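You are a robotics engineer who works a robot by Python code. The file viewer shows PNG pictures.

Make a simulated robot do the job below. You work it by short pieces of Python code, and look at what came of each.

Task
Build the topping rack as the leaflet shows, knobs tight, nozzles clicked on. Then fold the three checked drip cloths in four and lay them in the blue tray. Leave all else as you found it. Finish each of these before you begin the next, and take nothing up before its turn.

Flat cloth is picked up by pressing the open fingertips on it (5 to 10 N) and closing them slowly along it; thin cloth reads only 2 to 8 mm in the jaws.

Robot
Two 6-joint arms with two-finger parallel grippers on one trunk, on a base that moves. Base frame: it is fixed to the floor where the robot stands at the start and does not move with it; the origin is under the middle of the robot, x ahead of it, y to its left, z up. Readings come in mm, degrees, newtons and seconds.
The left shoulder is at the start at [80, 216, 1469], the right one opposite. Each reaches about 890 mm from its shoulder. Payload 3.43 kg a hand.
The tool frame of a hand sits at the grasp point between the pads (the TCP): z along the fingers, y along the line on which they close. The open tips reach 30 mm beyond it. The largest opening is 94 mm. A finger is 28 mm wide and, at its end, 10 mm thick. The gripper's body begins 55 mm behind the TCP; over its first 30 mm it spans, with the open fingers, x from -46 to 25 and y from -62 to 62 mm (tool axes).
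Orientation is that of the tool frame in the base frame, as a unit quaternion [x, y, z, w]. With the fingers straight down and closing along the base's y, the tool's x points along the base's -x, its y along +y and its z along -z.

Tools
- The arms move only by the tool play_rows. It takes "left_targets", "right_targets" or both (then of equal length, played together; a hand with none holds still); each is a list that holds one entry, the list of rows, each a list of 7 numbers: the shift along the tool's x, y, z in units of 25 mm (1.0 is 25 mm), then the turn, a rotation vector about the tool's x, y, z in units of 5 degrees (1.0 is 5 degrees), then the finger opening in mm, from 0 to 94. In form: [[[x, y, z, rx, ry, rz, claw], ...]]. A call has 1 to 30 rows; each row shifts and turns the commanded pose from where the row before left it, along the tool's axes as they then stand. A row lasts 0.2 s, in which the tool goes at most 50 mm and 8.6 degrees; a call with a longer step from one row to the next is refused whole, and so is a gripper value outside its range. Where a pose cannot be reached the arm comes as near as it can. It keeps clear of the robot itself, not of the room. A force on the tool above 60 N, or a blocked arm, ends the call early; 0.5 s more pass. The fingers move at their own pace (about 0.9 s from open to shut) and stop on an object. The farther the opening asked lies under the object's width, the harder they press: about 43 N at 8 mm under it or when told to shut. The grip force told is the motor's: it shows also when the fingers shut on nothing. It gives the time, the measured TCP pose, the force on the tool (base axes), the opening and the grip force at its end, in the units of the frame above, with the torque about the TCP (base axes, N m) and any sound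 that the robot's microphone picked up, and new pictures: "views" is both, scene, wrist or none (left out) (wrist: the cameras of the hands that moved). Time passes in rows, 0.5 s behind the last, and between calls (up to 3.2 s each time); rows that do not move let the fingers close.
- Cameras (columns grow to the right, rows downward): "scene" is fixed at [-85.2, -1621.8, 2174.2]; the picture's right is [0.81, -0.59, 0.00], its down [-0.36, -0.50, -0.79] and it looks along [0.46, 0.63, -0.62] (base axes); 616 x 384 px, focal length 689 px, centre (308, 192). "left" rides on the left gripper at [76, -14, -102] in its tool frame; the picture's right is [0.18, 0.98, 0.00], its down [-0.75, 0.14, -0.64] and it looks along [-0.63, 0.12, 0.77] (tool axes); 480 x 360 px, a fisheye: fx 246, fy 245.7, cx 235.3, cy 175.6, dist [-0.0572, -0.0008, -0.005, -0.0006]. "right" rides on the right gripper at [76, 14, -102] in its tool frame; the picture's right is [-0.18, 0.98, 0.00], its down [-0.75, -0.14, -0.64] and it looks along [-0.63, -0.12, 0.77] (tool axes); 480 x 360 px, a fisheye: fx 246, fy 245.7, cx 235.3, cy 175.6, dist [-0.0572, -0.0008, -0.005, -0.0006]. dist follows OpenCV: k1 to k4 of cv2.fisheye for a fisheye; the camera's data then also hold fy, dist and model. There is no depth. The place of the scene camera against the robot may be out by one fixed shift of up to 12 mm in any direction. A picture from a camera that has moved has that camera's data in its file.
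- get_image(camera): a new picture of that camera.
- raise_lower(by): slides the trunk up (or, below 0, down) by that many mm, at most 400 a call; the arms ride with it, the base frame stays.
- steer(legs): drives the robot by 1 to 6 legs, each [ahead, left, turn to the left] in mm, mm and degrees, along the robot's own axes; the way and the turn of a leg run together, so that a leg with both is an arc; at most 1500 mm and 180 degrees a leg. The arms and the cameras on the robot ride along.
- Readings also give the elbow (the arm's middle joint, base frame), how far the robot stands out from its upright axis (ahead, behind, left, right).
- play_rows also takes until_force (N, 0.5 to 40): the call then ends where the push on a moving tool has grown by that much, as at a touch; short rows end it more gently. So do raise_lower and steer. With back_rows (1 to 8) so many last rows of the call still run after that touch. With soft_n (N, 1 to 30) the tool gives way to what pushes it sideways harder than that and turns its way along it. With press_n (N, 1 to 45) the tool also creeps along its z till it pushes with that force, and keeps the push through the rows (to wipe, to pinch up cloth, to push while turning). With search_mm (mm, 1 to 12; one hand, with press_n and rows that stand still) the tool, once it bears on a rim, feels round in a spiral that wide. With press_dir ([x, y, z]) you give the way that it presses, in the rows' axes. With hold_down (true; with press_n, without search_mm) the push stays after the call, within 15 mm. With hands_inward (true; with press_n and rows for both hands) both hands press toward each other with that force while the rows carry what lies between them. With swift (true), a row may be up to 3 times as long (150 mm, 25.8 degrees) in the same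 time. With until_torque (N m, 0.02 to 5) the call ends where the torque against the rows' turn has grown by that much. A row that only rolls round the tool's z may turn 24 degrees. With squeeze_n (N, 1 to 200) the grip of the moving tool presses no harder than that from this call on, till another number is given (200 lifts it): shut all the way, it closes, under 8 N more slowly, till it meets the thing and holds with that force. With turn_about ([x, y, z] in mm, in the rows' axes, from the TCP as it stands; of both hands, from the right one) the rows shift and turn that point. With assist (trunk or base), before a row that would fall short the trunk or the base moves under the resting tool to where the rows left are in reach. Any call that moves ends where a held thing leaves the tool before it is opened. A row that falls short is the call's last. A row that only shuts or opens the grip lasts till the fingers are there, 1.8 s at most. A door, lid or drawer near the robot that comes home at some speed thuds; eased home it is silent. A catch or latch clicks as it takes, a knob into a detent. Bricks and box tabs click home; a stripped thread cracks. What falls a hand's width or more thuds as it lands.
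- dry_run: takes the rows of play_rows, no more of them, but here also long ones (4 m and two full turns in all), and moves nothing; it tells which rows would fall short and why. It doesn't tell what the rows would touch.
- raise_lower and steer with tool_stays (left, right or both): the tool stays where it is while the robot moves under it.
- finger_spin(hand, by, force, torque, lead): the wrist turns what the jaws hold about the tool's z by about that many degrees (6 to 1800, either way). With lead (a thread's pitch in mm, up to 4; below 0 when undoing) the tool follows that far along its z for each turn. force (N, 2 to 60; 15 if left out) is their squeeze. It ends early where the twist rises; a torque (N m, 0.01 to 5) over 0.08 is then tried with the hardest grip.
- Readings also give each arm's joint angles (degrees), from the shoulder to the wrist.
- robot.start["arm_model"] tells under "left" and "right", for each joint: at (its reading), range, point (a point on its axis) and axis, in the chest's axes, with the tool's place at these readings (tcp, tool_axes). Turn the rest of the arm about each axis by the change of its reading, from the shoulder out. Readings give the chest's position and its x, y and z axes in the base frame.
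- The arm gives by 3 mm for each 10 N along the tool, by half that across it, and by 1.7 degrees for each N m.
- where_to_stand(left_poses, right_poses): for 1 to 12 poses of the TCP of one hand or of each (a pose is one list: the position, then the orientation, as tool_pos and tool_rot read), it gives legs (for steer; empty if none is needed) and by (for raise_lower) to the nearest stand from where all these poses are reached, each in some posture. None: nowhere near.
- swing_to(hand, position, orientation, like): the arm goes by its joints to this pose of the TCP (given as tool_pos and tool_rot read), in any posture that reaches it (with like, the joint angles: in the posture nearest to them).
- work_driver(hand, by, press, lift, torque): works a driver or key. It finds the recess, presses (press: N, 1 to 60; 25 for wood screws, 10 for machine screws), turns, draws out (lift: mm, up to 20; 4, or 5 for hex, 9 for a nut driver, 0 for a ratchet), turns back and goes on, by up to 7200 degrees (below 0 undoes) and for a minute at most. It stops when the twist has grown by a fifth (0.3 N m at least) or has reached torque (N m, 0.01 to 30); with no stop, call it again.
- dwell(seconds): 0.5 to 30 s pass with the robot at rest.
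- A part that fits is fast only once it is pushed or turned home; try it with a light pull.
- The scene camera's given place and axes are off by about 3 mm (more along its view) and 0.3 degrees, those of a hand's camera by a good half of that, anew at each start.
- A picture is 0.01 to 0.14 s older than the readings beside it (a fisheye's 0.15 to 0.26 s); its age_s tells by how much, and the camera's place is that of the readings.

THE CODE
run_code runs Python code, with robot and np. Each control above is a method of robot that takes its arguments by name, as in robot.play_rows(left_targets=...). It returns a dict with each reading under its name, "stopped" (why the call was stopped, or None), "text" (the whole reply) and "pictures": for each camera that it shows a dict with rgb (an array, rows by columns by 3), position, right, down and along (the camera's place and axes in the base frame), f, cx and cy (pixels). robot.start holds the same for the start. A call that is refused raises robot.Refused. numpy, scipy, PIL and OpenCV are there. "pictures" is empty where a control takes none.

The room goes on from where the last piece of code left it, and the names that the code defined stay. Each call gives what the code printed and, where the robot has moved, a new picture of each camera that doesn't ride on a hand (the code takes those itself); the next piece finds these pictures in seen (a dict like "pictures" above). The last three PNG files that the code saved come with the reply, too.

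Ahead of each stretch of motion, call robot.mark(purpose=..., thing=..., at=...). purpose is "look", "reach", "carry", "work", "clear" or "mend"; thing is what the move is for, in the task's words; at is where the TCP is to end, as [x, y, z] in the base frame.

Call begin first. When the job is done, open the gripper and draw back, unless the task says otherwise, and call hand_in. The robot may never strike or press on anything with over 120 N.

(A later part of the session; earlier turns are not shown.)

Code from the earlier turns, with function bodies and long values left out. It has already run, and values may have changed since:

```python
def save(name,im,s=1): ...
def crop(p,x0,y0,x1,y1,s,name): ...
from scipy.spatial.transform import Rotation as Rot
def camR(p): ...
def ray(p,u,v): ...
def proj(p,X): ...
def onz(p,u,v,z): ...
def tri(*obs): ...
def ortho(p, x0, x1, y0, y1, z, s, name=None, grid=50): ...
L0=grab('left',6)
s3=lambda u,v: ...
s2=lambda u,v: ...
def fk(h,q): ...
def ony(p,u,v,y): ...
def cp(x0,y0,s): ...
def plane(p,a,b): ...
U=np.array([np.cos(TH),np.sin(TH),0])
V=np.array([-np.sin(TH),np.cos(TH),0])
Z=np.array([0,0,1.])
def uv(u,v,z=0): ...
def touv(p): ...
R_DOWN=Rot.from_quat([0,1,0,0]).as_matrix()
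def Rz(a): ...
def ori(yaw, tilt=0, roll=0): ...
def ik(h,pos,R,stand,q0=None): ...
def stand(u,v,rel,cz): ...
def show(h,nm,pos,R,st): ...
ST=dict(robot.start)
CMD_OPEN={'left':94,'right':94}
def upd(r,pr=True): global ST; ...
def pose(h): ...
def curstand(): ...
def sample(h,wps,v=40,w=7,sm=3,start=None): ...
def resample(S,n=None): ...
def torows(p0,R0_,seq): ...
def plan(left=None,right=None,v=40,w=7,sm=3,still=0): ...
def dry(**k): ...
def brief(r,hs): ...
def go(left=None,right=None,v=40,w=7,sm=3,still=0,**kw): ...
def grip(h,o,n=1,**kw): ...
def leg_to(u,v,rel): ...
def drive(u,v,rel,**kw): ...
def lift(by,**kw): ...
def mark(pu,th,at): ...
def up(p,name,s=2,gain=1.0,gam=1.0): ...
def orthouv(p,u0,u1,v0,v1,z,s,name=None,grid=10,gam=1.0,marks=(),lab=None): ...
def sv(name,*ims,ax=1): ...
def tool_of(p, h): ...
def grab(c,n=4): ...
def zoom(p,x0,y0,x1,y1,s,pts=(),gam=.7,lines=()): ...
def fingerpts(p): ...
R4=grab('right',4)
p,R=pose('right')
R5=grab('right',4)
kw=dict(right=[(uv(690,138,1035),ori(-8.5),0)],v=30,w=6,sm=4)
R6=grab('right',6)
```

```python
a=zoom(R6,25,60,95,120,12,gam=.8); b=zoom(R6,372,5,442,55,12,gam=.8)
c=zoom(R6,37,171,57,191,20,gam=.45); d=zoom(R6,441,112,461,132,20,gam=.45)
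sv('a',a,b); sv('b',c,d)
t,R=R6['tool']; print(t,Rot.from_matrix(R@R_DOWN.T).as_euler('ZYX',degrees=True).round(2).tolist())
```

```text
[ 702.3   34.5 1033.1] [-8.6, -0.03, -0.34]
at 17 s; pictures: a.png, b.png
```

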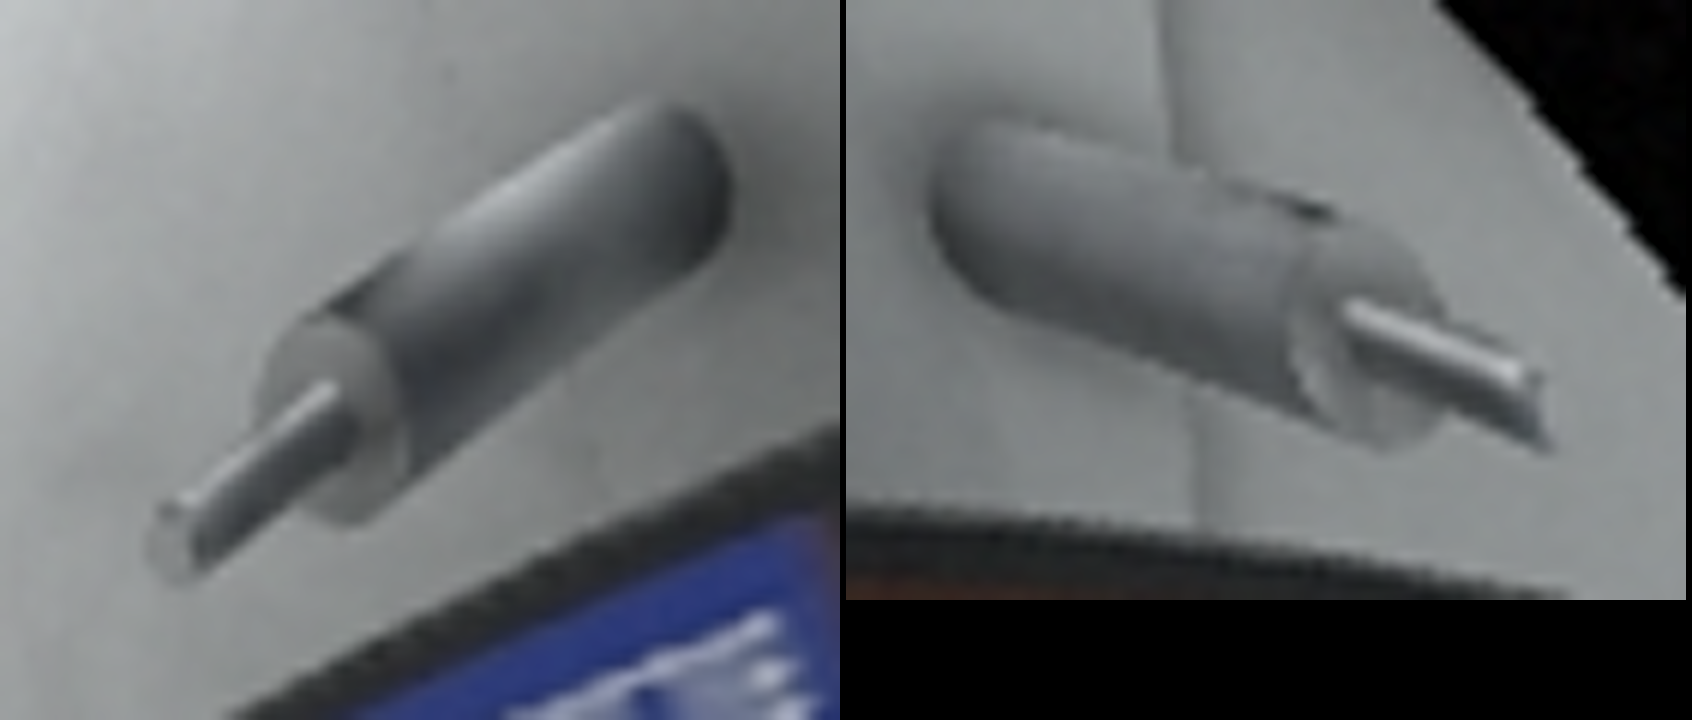

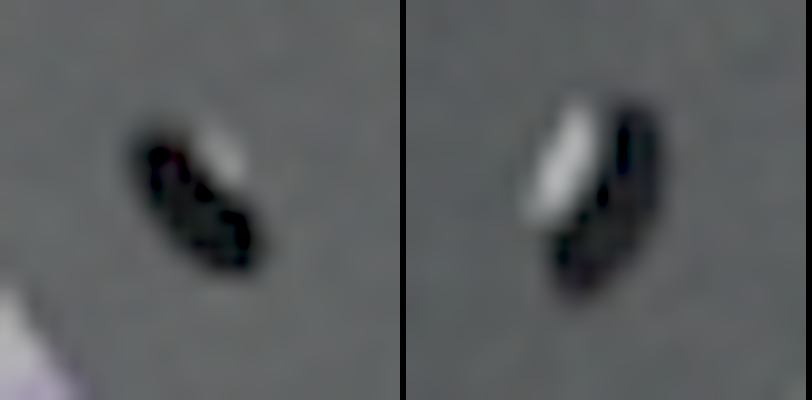

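```python
from scipy.optimize import brentq
def pair(p,a,b,D=346.1,lo=850,hi=1060):
    z=brentq(lambda z:np.linalg.norm(onz(p,*a,z)-onz(p,*b,z))-D,lo,hi)
    A,B=touv(onz(p,*a,z)),touv(onz(p,*b,z)); return A,B,(A+B)/2,round(float(np.degrees(np.arctan2(-(B-A)[0],(B-A)[1]))),2)
ca=cp(25,60,12); cb=cp(372,5,12)
print('shoulders',pair(R6,ca(332,420),cb(524,335)))
print('tips',pair(R6,ca(175,542),cb(699,412)))
print('holes',pair(R6,cp(37,171,20)(198,198),cp(441,112,20)(189,198)))
def circ(c,r,n=40): a=np.linspace(0,2*np.pi,n); return np.asarray(c,float)+r*np.stack([np.cos(a),np.sin(a),0*a],1)
A,B,M,an=pair(R6,ca(332,420),cb(524,335)); zs=M[2]
Ls=[circ(uv(q[0],q[1],z),r) for q in (A,B) for z,r in((zs,9),(zs-56,9),(zs+22,3.5))]
sv('a',zoom(R6,25,60,95,120,12,gam=.8,lines=Ls),zoom(R6,372,5,442,55,12,gam=.8,lines=Ls))
sv('b',orthouv(R6,625,755,-70,345,1013.2,4,lab=20,gam=.5))
```

```text
shoulders (array([628.5, -34.3, 952.6]), array([630.1, 311.8, 952.6]), array([629.3, 138.7, 952.6]), -0.26)
tips (array([628.3, -34.7, 975.3]), array([630.6, 311.4, 975.3]), array([629.4, 138.4, 975.3]), -0.37)
holes (array([ 689.5,  -35. , 1012.3]), array([ 690.7,  311.1, 1012.3]), array([ 690.1,  138. , 1012.3]), -0.21)
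at 17 s; pictures: a.png, b.png
```

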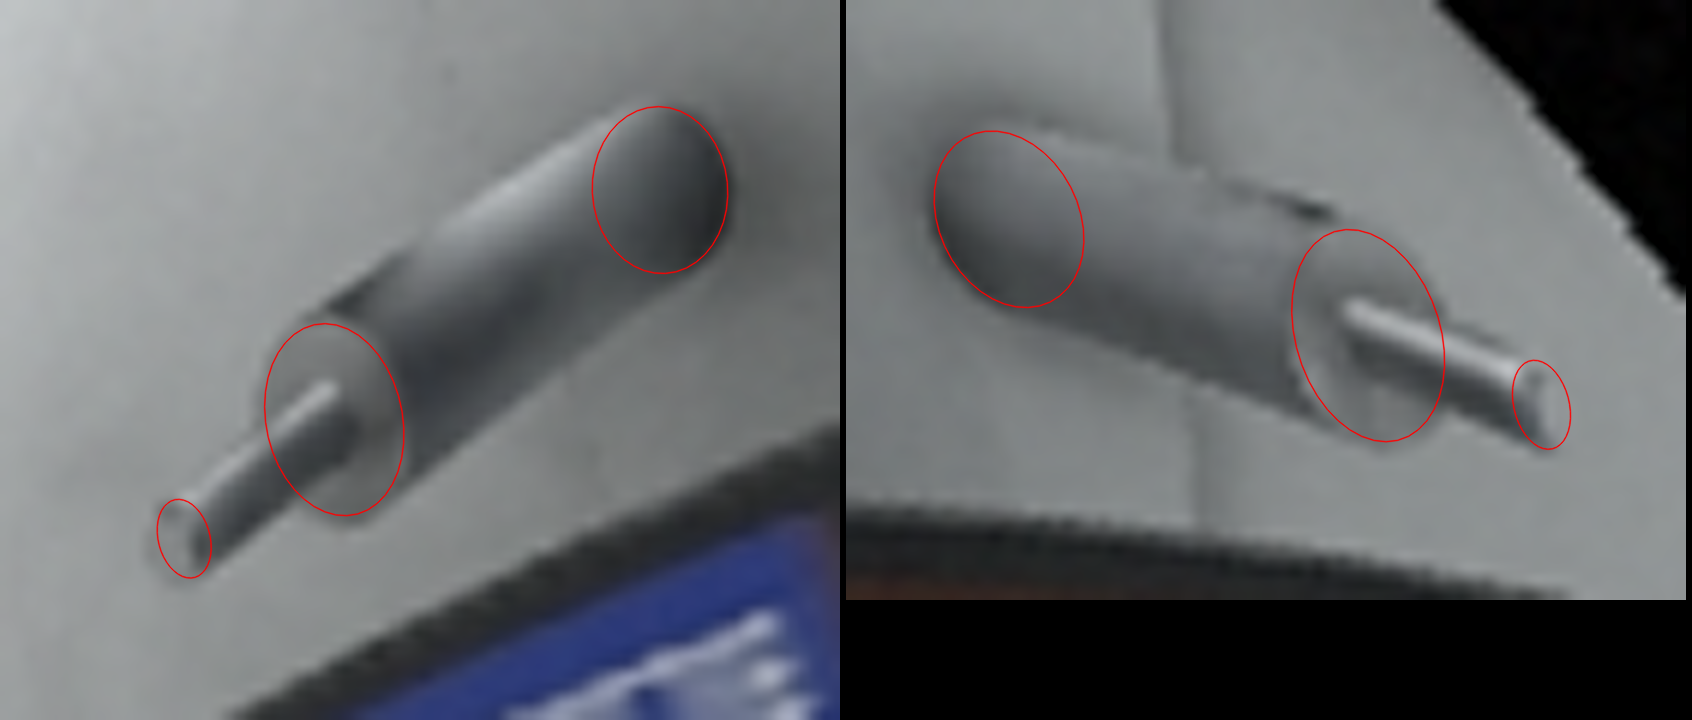

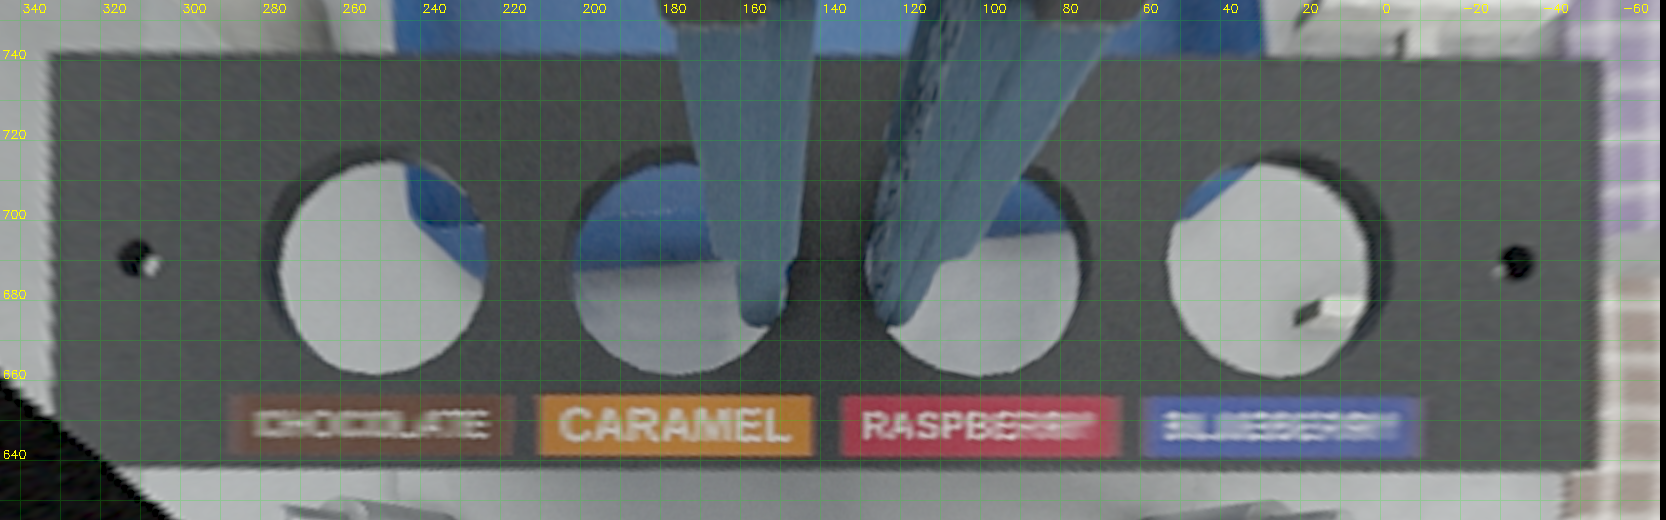

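```python
t4,R4_=R4['tool']; print(Rot.from_matrix(R4_@R_DOWN.T).as_euler('ZYX',degrees=True).round(2).tolist())
A,B,M,an=pair(R4,cp(37,171,20)(198,198),cp(441,112,20)(189,198)); print(A,B,M,an)
HA=R4_.T@(uv(*A)-t4); HB=R4_.T@(uv(*B)-t4); print('holes in tool',HA,HB)
PR=np.array([628.4,-34.5,0]); PL=np.array([630.3,311.6,0])
dy=np.degrees(np.arctan2(*(PL-PR)[[1,0]])-np.arctan2(*(B-A)[[1,0]])); print(dy)
Rt=Rz(dy)@R4_
def plate_target(zt): return uv(*((PL+PR)/2)[:2],zt)-Rt@((HA+HB)/2)
def holes_now():
    t,R=pose('right'); print('holes',touv(t+R@HA),touv(t+R@HB),'err',(touv(t+R@HA)-PR)[:2],(touv(t+R@HB)-PL)[:2])
holes_now()
pt=plate_target(984.5); print(touv(pt))
go(right=[(pt+Z*10+U*8,Rt,0,20),(pt,Rt,0,8)],still=1)
holes_now()
R7=grab('right',6)
sv('a',zoom(R7,10,130,130,230,7,gam=.6),zoom(R7,380,60,480,160,7,gam=.6))
```

```text
[-98.44, 0.39, -0.27]
[ 642.7 -176.8  902.4] [ 988.8 -177.2  902.4] [ 815.7 -177.   902.4] -90.05
holes in tool [   0.2 -173.7   21.6] [ -0.5 172.4  20. ]
89.73687070379485
holes [ 689.   -35.9 1012.5] [ 690.3  310.2 1012.1] err [60.6 -1.4] [60.  -1.4]
[ 629.3  139.3 1005.3]
t 18.4 stopped: None | chest z 1508.0
  right uv [ 660.5  139.3 1023.2] tool_pos=[673.8, 40.1, 1023.2] force=[-0.5, 0.4, -1.8] moment=[-0.1, -0.12, 0.17] opening=22.4 grasp_force=42.8 joint angles=[-57.1, 15.6, 0.0, 91.8, -0.2, -107.5, 45.0]
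  >> right hand out of reach, approached as far as the arm can: row 3 (row 3: the arm would meet the robot's body; short by 4.0 mm and 0.0 degrees) | right joints allow a turn about the tool's z of: [120.0, -210.0]
holes [ 660.   -34.5 1002.3] [ 661.3  311.6 1002.5] err [31.6  0. ] [31.  0.]
at 18 s; pictures: scene, a.png
```

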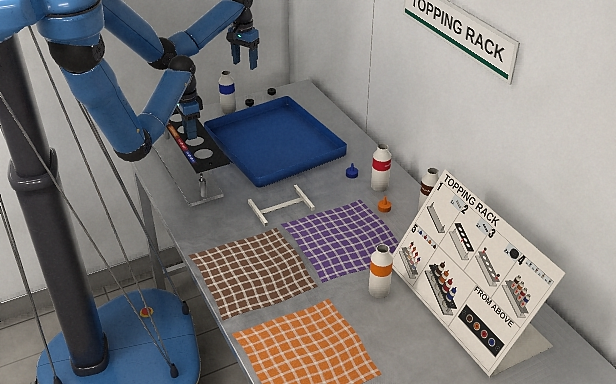

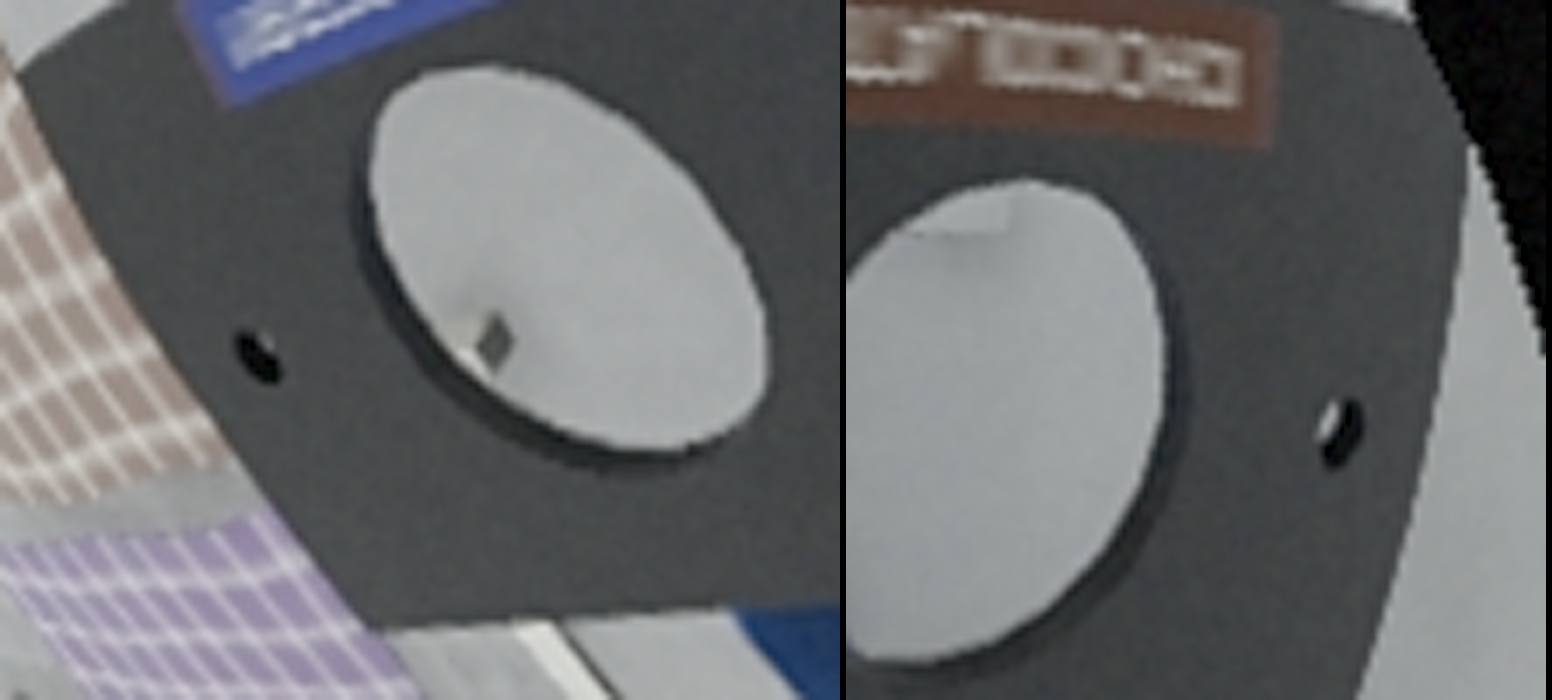

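```python
def q2pose(h,q,st=None):
    x,y,hd,cz=st or curstand(); p,R,_=fk(h,q); return Rz(hd)@p+[x,y,cz],Rz(hd)@R
def dryposes(h,seq):
    rows=torows(*pose(h),[(p,R,CMD_OPEN[h]) for p,R in seq])
    return robot.dry_run(**{h+'_targets':[rows]})['text']
qc=np.array(ST['right_joint angles'])
import re
for j1 in (-20,-30,-40,-50,-60,-70):
    seq=[];qs=[]
    for j2 in [qc[1]+10]+list(range(30,-31,-4)):
        q=np.array([j1,j2,0,105-j2,0,-105,0.]); q[6]=qc[6]; qs.append(j2); seq.append(q2pose('right',q))
    t=dryposes('right',seq); m=re.search(r'row (\d+)',t); print(j1,qs[int(m.group(1))-1] if m else None,t[:200].replace('\n',' '))
```

```text
-20 None every row is in reach
-30 None every row is in reach
-40 None every row is in reach
-50 -30 right hand would fall short: row 17 (row 17: the arm would meet the robot's body; short by 18.0 mm and 0.0 degrees; no clear posture reaches the last pose from here; it does with the base 71.0 mm ahea
-60 25.6 right hand would fall short: row 1, 2, 3, 4, 5, 6, 7, 8, 9, 10, 11, 12, 13, 14, 15, 16, 17 (row 1: the arm would meet the robot's body; short by 67.0 mm and 4.0 degrees; no clear posture reaches the l
-70 25.6 right hand would fall short: row 1, 2, 3, 4, 5, 6, 7, 8, 9, 10, 11, 12, 13, 14, 15, 16, 17 (row 1: the arm would meet the robot's body; short by 125.0 mm and 13.0 degrees; no clear posture reaches the
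at 18 s; pictures: scene
```

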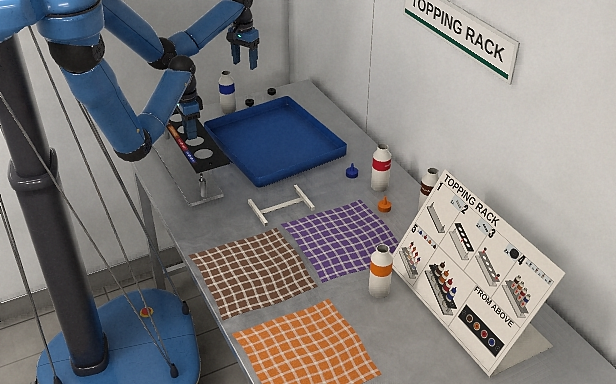

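```python
print(touv(ST['left_elbow']),touv(ST['right_elbow']))
pt2=plate_target(956.6)
for lv in (370,390,420):
    pl_,Rl=pose('left'); tgt=uv(940,lv,1100); pr_,Rr=pose('right')
    rl=torows(pl_,Rl,[(tgt,Rl,60)]*3); rr=torows(pr_,Rr,[(pr_,Rr,0),(pt,Rt,0),(pt2,Rt,0)])
    print(lv,robot.dry_run(left_targets=[rl],right_targets=[rr])['text'][:400])
```

```text
[ 642.5  288.1 1212. ] [ 438.   -82.2 1169. ]
370 right hand would fall short: row 2 (row 2: the arm would meet the robot's body; short by 36.0 mm and 0.0 degrees; no clear posture reaches the last pose from here; it does with the base 0.0 mm ahead and 100.0 to the left; it does with the tool turned by [2.0, 15.0, 0.0] degrees about the base axes; with assist the robot looks for a place from which the rows are in reach)
390 right hand would fall short: row 2 (row 2: the arm would meet the robot's body; short by 36.0 mm and 0.0 degrees; no clear posture reaches the last pose from here; it does with the base 0.0 mm ahead and 100.0 to the left; it does with the tool turned by [2.0, 15.0, 0.0] degrees about the base axes; with assist the robot looks for a place from which the rows are in reach)
420 right hand would fall short: row 2, 3 (row 2: the arm would meet the robot's body; short by 36.0 mm and 0.0 degrees; no clear posture reaches the last pose from here; it does with the base 0.0 mm ahead and 100.0 to the left; it does with the tool turned by [2.0, 15.0, 0.0] degrees about the base axes; with assist the robot looks for a place from which the rows are in reach)
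at 18 s; pictures: scene
```

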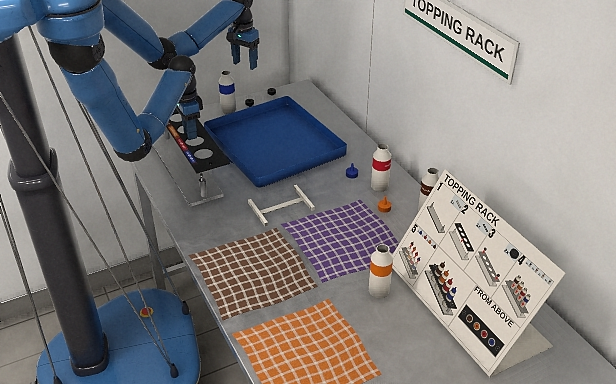

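```python
for j2,j4 in ((15,50),(5,60),(-5,70),(-15,80),(0,100)):
    out=[]
    for j1 in (-55,-60,-65,-70,-80,-90):
        q=np.array([j1,j2,0,j4,0,-(j2+j4),qc[6]]); q1=q.copy(); q1[0]=-50
        t=dryposes('right',[q2pose('right',q1),q2pose('right',q)]); out.append((j1,'ok' if 'every' in t else t[28:100]))
    print(j2,j4,out)
```

```text
15 50 [(-55, 'ok'), (-60, " row 2 (row 2: the arm would meet the robot's body; short by 22.0 mm and"), (-65, " row 2 (row 2: the arm would meet the robot's body; short by 57.0 mm and"), (-70, " row 2 (row 2: the arm would meet the robot's body; short by 92.0 mm and"), (-80, " row 2 (row 2: the arm would meet the robot's body; short by 159.0 mm an"), (-90, " row 2 (row 2: the arm would meet the robot's body; short by 225.0 mm an")]
5 60 [(-55, 'ok'), (-60, " row 2 (row 2: the arm would meet the robot's body; short by 19.0 mm and"), (-65, " row 2 (row 2: the arm would meet the robot's body; short by 47.0 mm and"), (-70, " row 2 (row 2: the arm would meet the robot's body; short by 78.0 mm and"), (-80, " row 2 (row 2: the arm would meet the robot's body; short by 135.0 mm an"), (-90, " row 2 (row 2: the arm would meet the robot's body; short by 191.0 mm an")]
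-5 70 [(-55, 'ok'), (-60, 'ok'), (-65, " row 2 (row 2: the arm would meet the robot's body; short by 14.0 mm and"), (-70, " row 2 (row 2: the arm would meet the robot's body; short by 37.0 mm and"), (-80, " row 2 (row 2: the arm would meet the robot's body; short by 84.0 mm and"), (-90, " row 2 (row 2: the arm would meet the robot's body; short by 129.0 mm an")]
-15 80 [(-55, 'ok'), (-60, " row 2 (row 2: the arm would meet the robot's body; short by 13.0 mm and"), (-65, " row 2 (row 2: the arm would meet the robot's body; short by 33.0 mm and"), (-70, " row 2 (row 2: the arm would meet the robot's body; short by 51.0 mm and"), (-80, " row 2 (row 2: the arm would meet the robot's body; short by 89.0 mm and"), (-90, " row 2 (row 2: the arm would meet the robot's body; short by 126.0 mm an")]
0 100 [(-55, 'ok'), (-60, 'ok'), (-65, " row 2 (row 2: the arm would meet the robot's body; short by 32.0 mm and"), (-70, " row 2 (row 2: the arm would meet the robot's body; short by 62.0 mm and"), (-80, " row 2 (row 2: the arm would meet the robot's body; short by 122.0 mm an"), (-90, " row 2 (row 2: the arm would meet the robot's body; short by 181.0 mm an")]
at 18 s; pictures: scene
```

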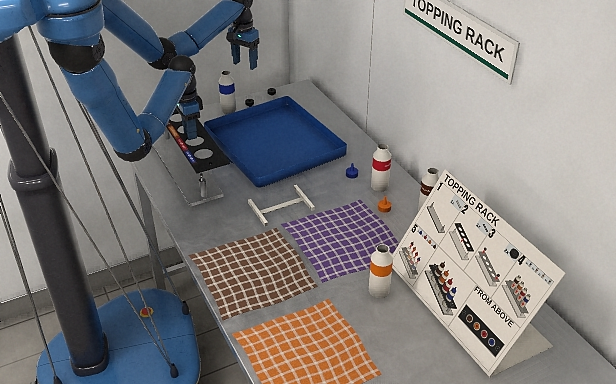

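```python
print(ST['stands out'])
S3=grab('scene',2)
b=touv(list(ST['robot x, y, heading'][:2]))
sv('a',orthouv(S3,-50,750,-400,700,220,.8,grid=50,lab=100,marks=[(b[0],b[1],300),(b[0],b[1],5),(537,424,20)],gam=.8),orthouv(S3,-50,750,-400,700,0,.8,grid=50,lab=100,marks=[(b[0],b[1],300),(537,424,20)],gam=.8))
sv('b',zoom(S3,0,200,260,384,5))
```

```text
[610.0, 380.0, 480.0, 330.0]
at 18 s; pictures: a.png, b.png
```

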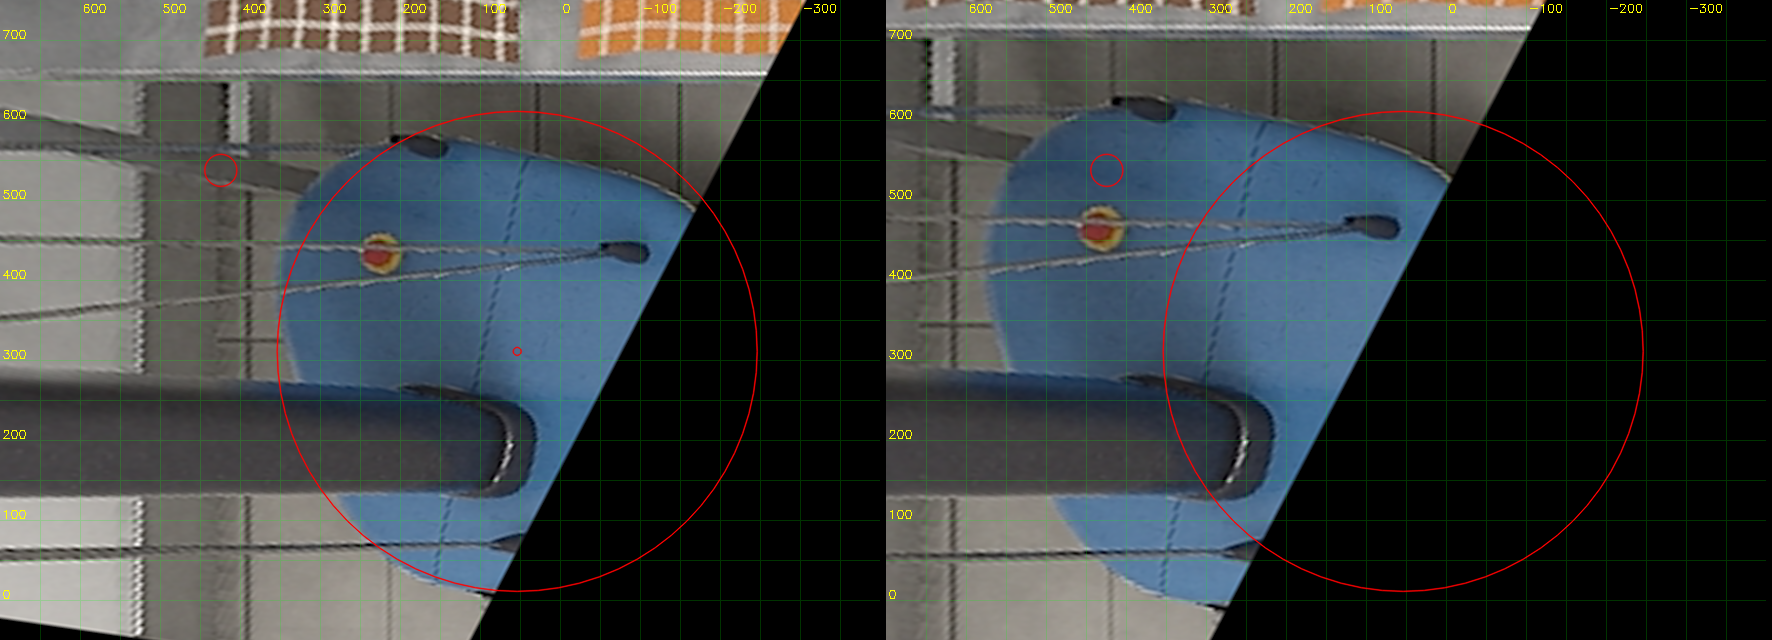

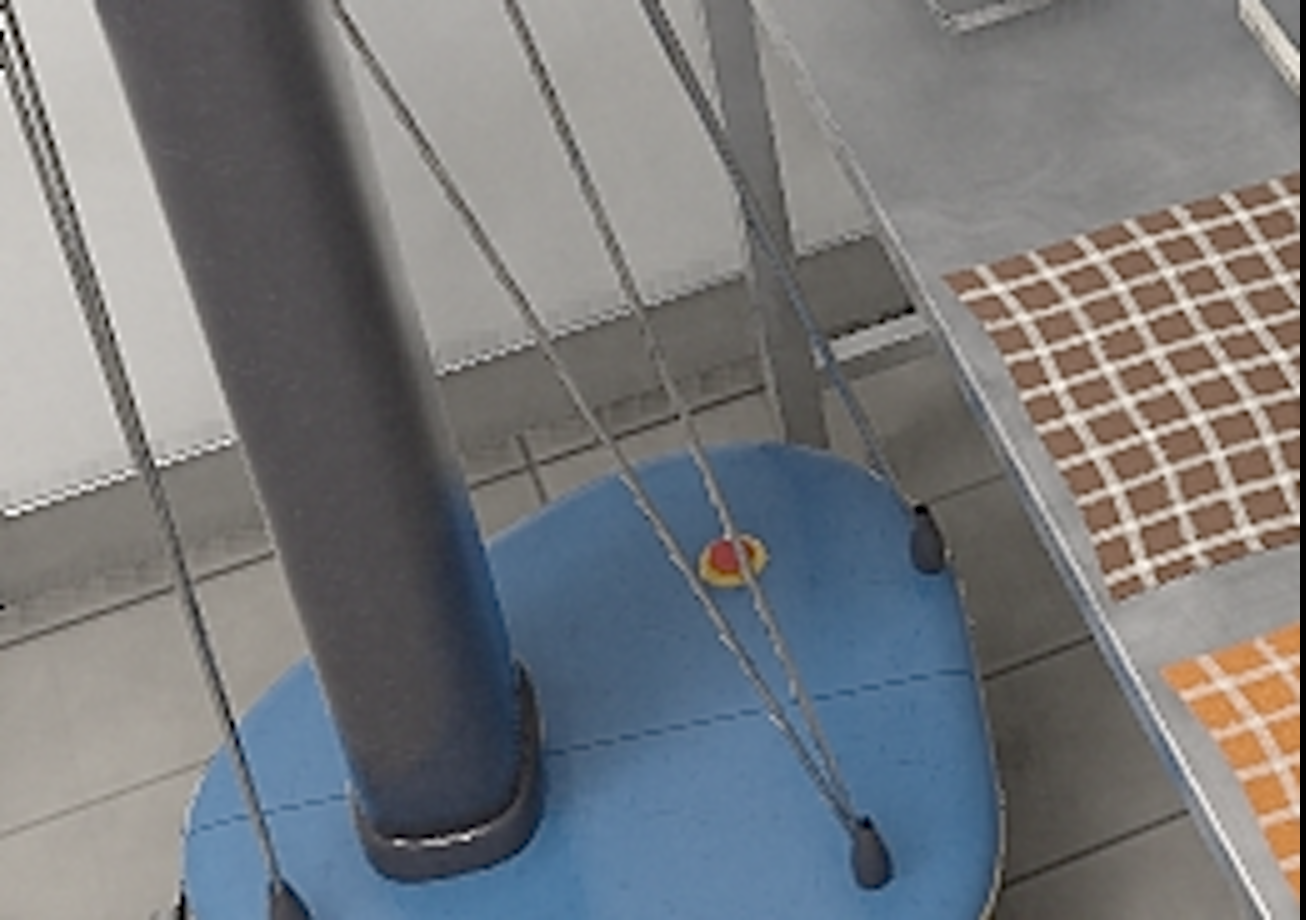

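```python
st=stand(326,120,-10.5,1508)
show('right','plate',pt,Rt,st); show('right','plate',pt2,Rt,st)
show('left','K1',uv(968,389,915),ori(21),st); show('left','L',uv(630,311,1005),ori(-20),st); show('left','R',uv(630,-35,1005),ori(-60),st)
show('left','K2',uv(1072,420,915),ori(0),stand(326,120,-10.5,1340))
mark('carry','holed plate of the topping rack',pt2)
drive(326,120,-10.5,tool_stays='both')
holes_now()
R7=grab('right',6)
sv('a',zoom(R7,0,0,480,240,3,gam=.8))
```

```text
plate          right [ -53.4    1.9  106.1    0.1 -108.5   43.1] err 0.0 elbow uv [ 401.1  -73.1 1147.2]
plate          right [ -53.4    1.2  101.8    0.1 -103.5   43.1] err 0.0 elbow uv [ 398.   -76.  1146.7]
K1             left [ 18.3  32.6  45.3  -0.  -77.9  21.7] err 0.0 elbow uv [ 668.   348.  1222.8]
L              left [   8.5  -26.8  131.    -0.  -104.2   -9.5] err 0.0 elbow uv [ 313.2  322.  1168.1]
R              left [ -51.6    7.5   99.3    0.  -106.8   10.6] err 0.0 elbow uv [ 482.9  243.3 1153.8]
K2             left [ 19.8  55.7  32.5  -0.  -88.3  -0.8] err 0.0 elbow uv [ 759.8  369.  1166.7]
t 20.4 stopped: None | chest z 1508.0
  left uv [ 942.1  349.5 1098.8] tool_pos=[983.4, 206.4, 1098.8] force=[0.4, 0.3, 1.9] moment=[-0.11, -0.02, -0.07] opening=60.0 grasp_force=0.1 joint angles=[16.4, 27.2, 0.0, 87.9, 0.0, -115.2, 24.8]
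  right uv [ 659.9  138.1 1023.5] tool_pos=[673.1, 39.0, 1023.5] force=[0.2, 0.0, -1.7] moment=[-0.01, 0.14, 0.03] opening=22.4 grasp_force=42.8 joint angles=[-52.1, 7.9, 0.0, 102.2, -0.3, -110.5, 40.9]
  >> cut short: leg 1
base uv [319.2 105.2] rel -11.0
holes [ 660.1  -35.7 1002.9] [ 660.   310.4 1002.5] err [31.7 -1.2] [29.7 -1.2]
at 20 s; pictures: scene, a.png
```

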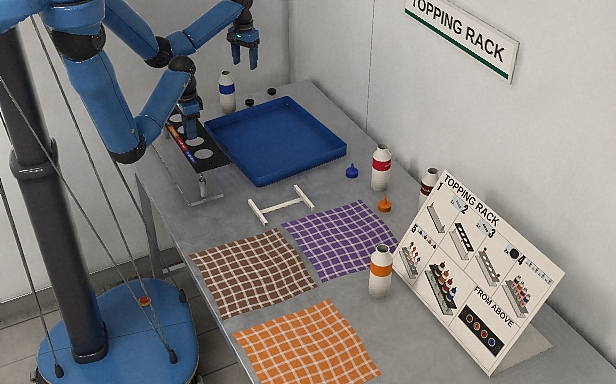

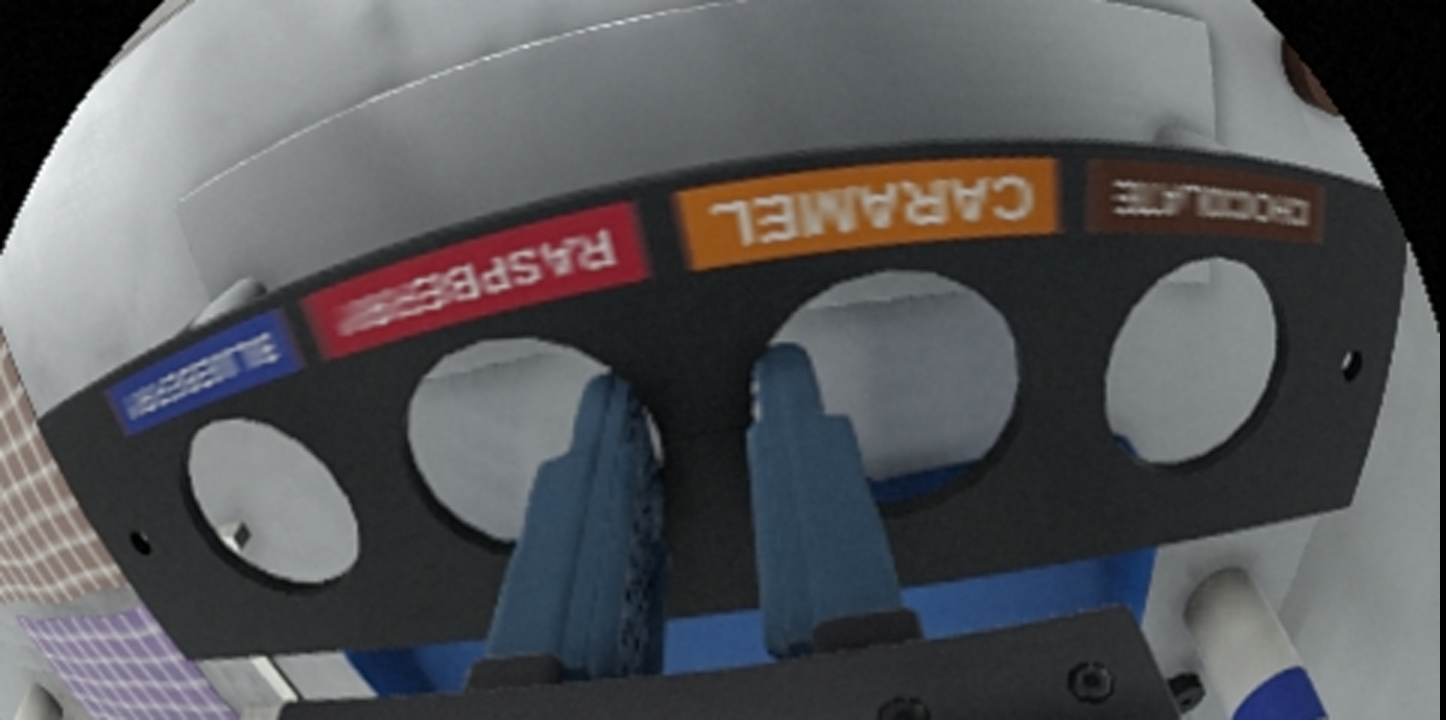

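```python
print(dryposes('right',[(pt,Rt),(pt2,Rt),(pt2+Z*90,Rt)])); show('right','plate',pt,Rt,curstand())
sv('b',orthouv(R6,560,690,-70,345,896.6,4,lab=20),orthouv(R7,560,690,-70,345,896.6,4,lab=20),ax=0)
```

```text
right hand would fall short: row 3 (row 3: joint 5 at its end (1 is at the shoulder); short by 22.0 mm and 0.0 degrees; no clear posture reaches the last pose from here; it does with the base -71.0 mm ahead and -71.0 to the left; it does with the tool turned by [15.0, -2.0, 0.0] degrees about the base axes; with assist the robot looks for a place from which the rows are in reach)
plate          right [ -55.1    4.1  103.5    0.1 -108.1   44.4] err 0.0 elbow uv [ 405.5  -78.3 1149.3]
at 20 s; pictures: scene, b.png
```

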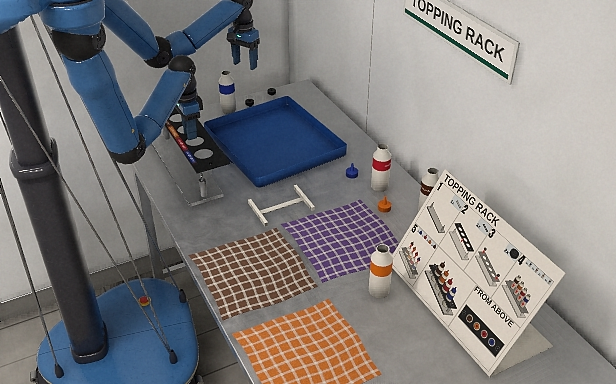

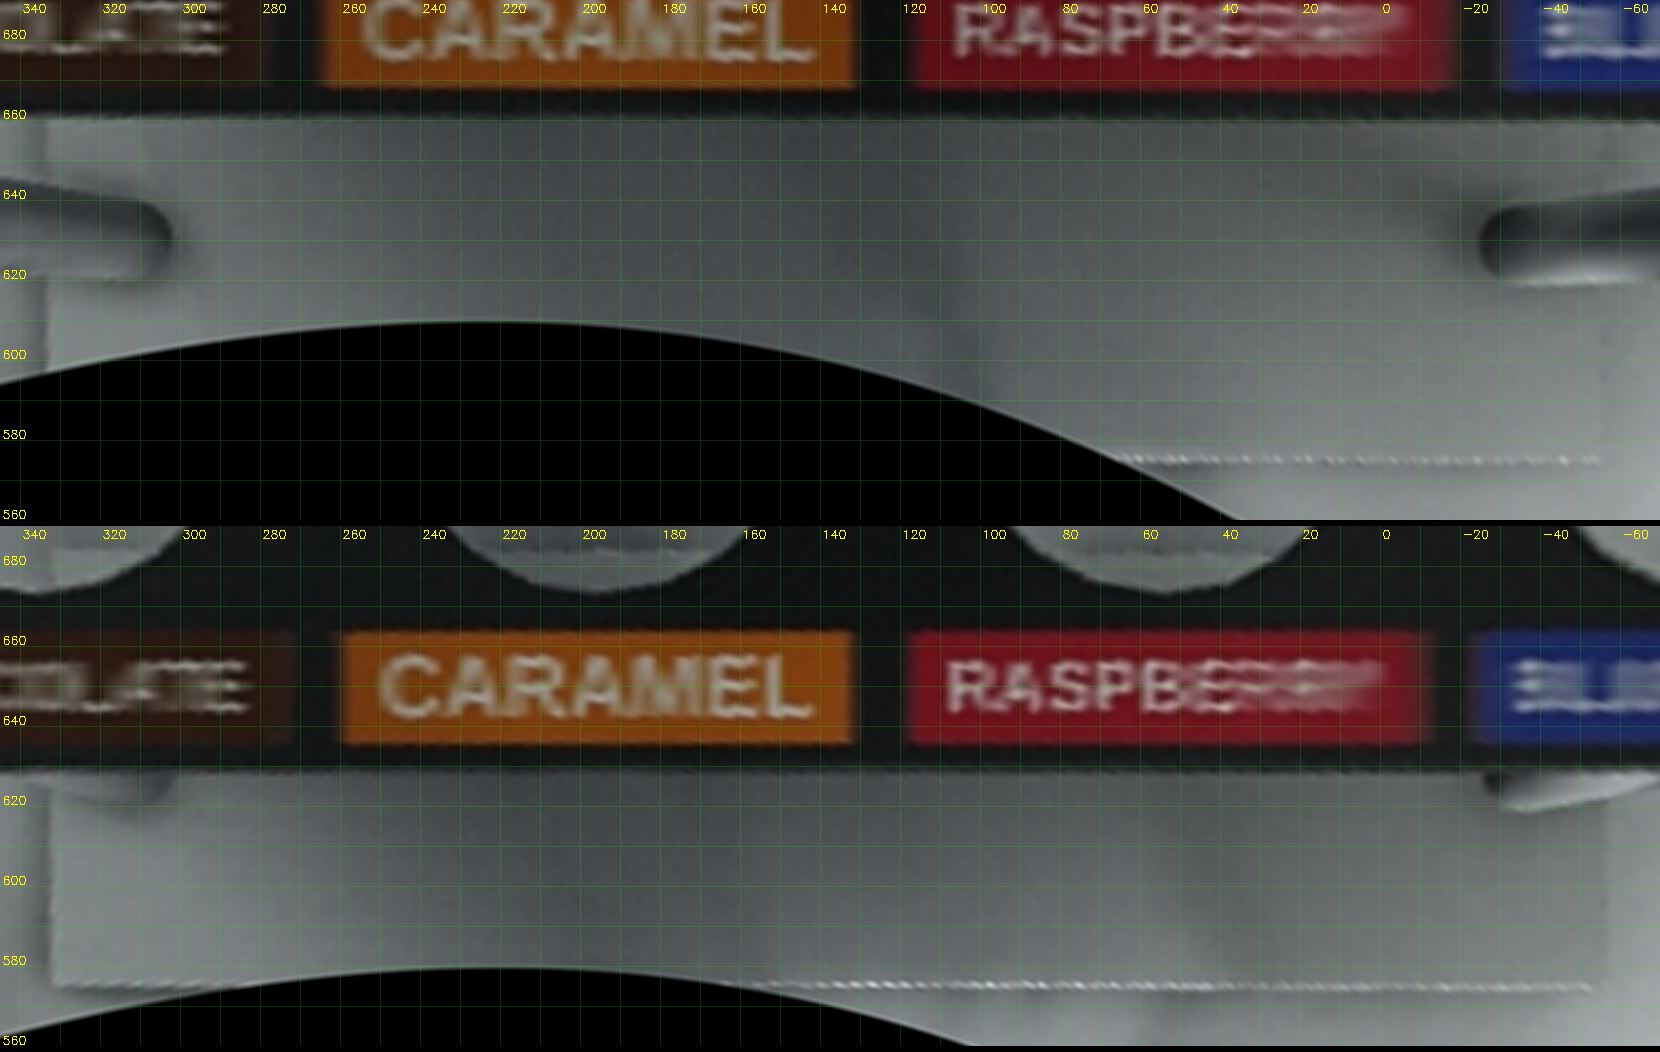

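```python
PR=np.array([628.4,-34.9,0]); PL=np.array([630.3,311.2,0])
pt=plate_target(985)+U*0.3-V*0.3
go(right=[(pt+Z*6+U*4,Rt,0,15),(pt,Rt,0,6)],still=1)
holes_now()
R8=grab('right',6)
sv('b',orthouv(R8,560,690,-70,345,896.6,4,lab=20),orthouv(R8,560,690,-70,345,pose('right')[0][2]-20.8,4,lab=20,gam=.6),ax=0)
S4=grab('scene',3); sv('a',zoom(S4,130,90,250,220,8))
```

```text
t 21.8 stopped: None | chest z 1508.0
  right uv [ 629.9  139.8 1006.2] tool_pos=[643.7, 45.2, 1006.2] force=[-0.1, -0.4, -1.0] moment=[0.16, 0.08, 0.1] opening=22.4 grasp_force=43.3 joint angles=[-54.9, 4.0, 0.0, 103.8, 0.2, -108.4, 44.4]
  >> right joints allow a turn about the tool's z of: [120.0, -210.0]
holes [628.2 -33.9 985.1] [631.6 312.2 985.7] err [-0.2  1. ] [1.3 1. ]
at 22 s; pictures: scene, b.png, a.png
```

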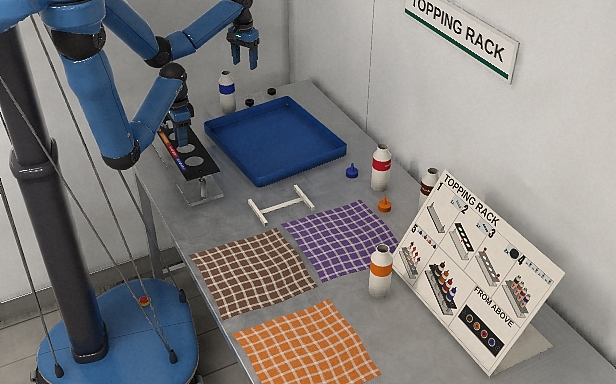

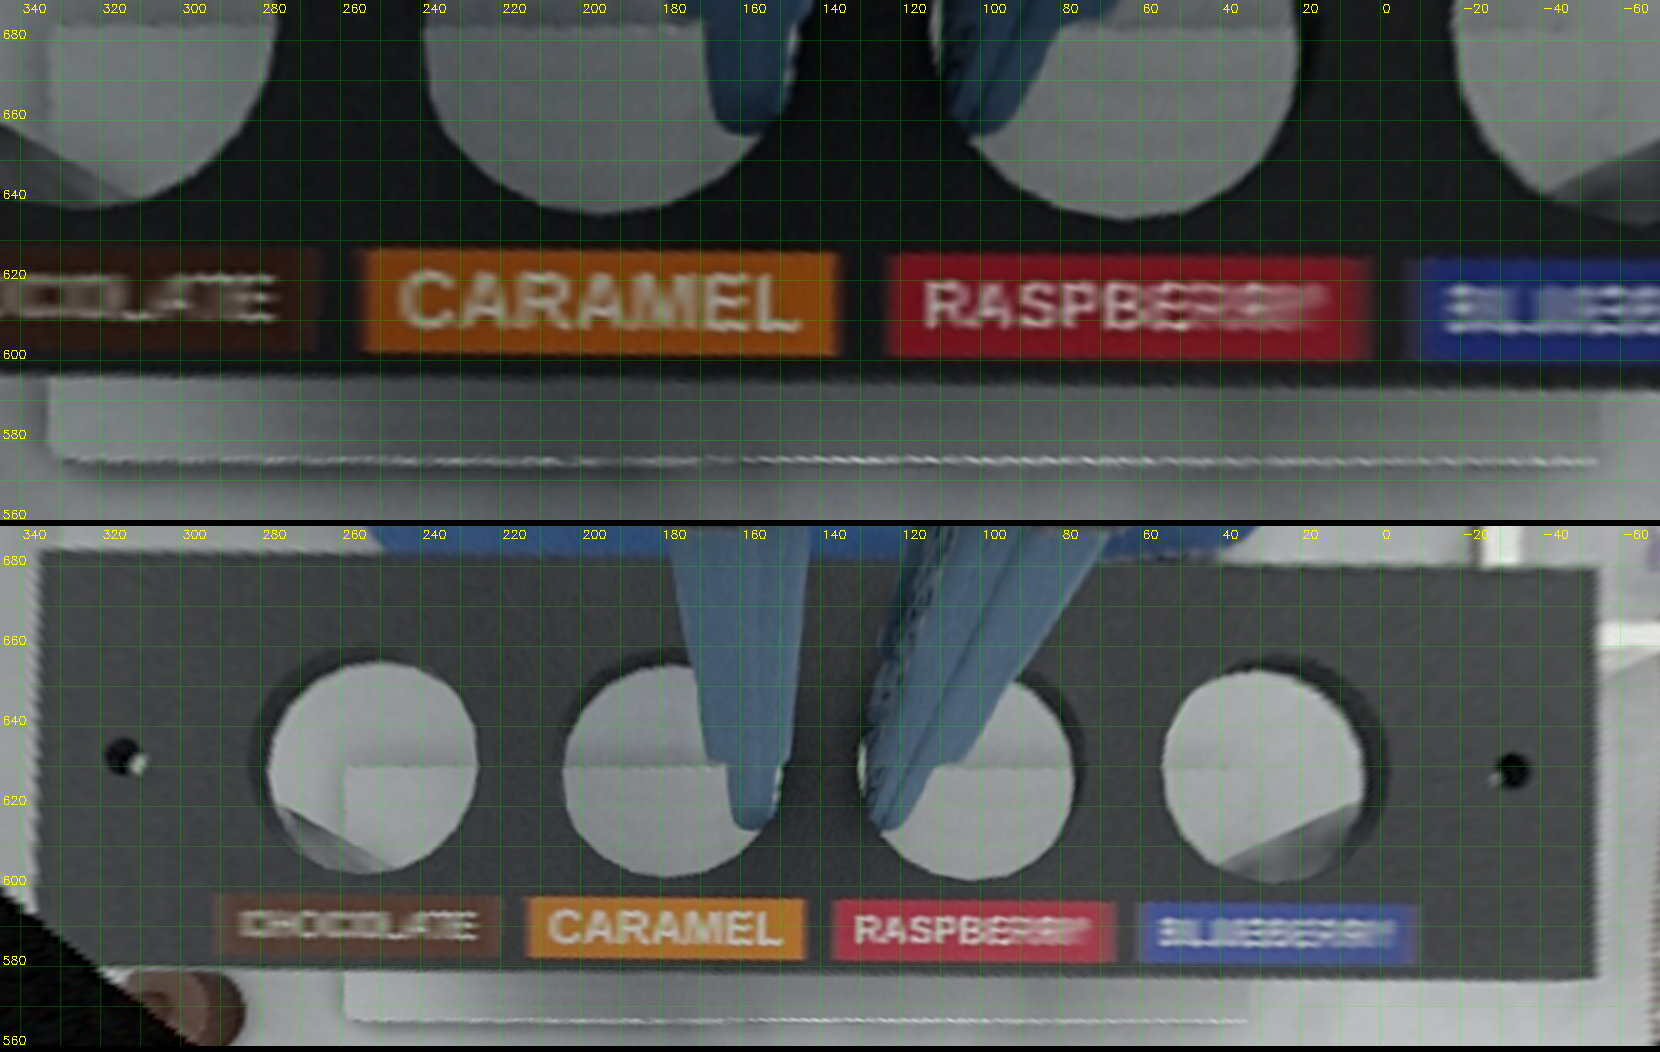

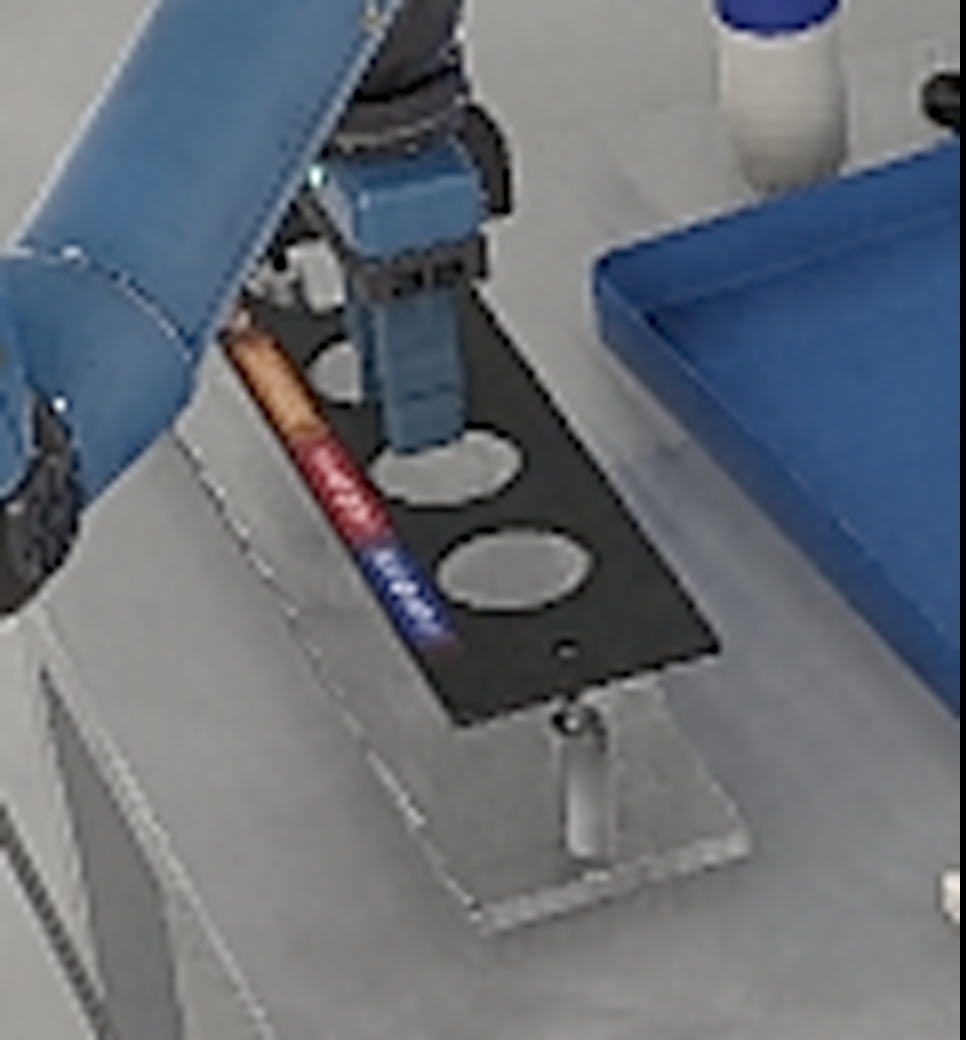

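```python
for q in (R4,R6,R7,R8):
    t,R=q['tool']; print(np.round(R.T@(q['position']-t),2).tolist(),np.round(R.T@q['along'],4).tolist())
p,R=pose('right'); Rn=Rz(0.35)@R; pn=p-U*1.1-V*1.1
go(right=[(pn-Z*3,Rn,0,1.5),(pn-Z*12,Rn,0,3),(pn-Z*31,Rn,0,4)],sm=1,until_force=7)
holes_now()
R9=grab('right',4)
sv('a',zoom(R9,10,130,130,230,7,gam=.6),zoom(R9,380,60,480,160,7,gam=.6))
```

```text
[76.75, 14.01, -102.85] [-0.6307, -0.1184, 0.7669]
[76.49, 14.61, -102.82] [-0.6318, -0.117, 0.7663]
[76.42, 14.83, -102.87] [-0.6308, -0.1194, 0.7668]
[76.57, 14.75, -102.69] [-0.6319, -0.1185, 0.766]
t 24.8 stopped: stopped in row 11 (right hand): the force on the tool changed by as much as was asked; the commanded pose now lies on the row's line, as far along as the tool got | chest z 1507.9
  right uv [629.3 138.7 979.2] tool_pos=[642.9, 44.2, 979.2] force=[-1.1, 0.7, -1.6] moment=[-0.03, -0.13, 0.18] opening=22.4 grasp_force=42.9 joint angles=[-54.9, 3.2, 0.0, 100.0, 0.2, -103.7, 43.9]
  >> right joints allow a turn about the tool's z of: [120.0, -210.0] | stopped in row 11 (right hand): the force on the tool changed by as much as was asked; the commanded pose now lies on the row's line, as far along as the tool got
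holes [629.3 -35.  958. ] [629.3 311.1 958.8] err [ 0.9 -0.1] [-1.  -0.1]
at 25 s; pictures: scene, a.png
```

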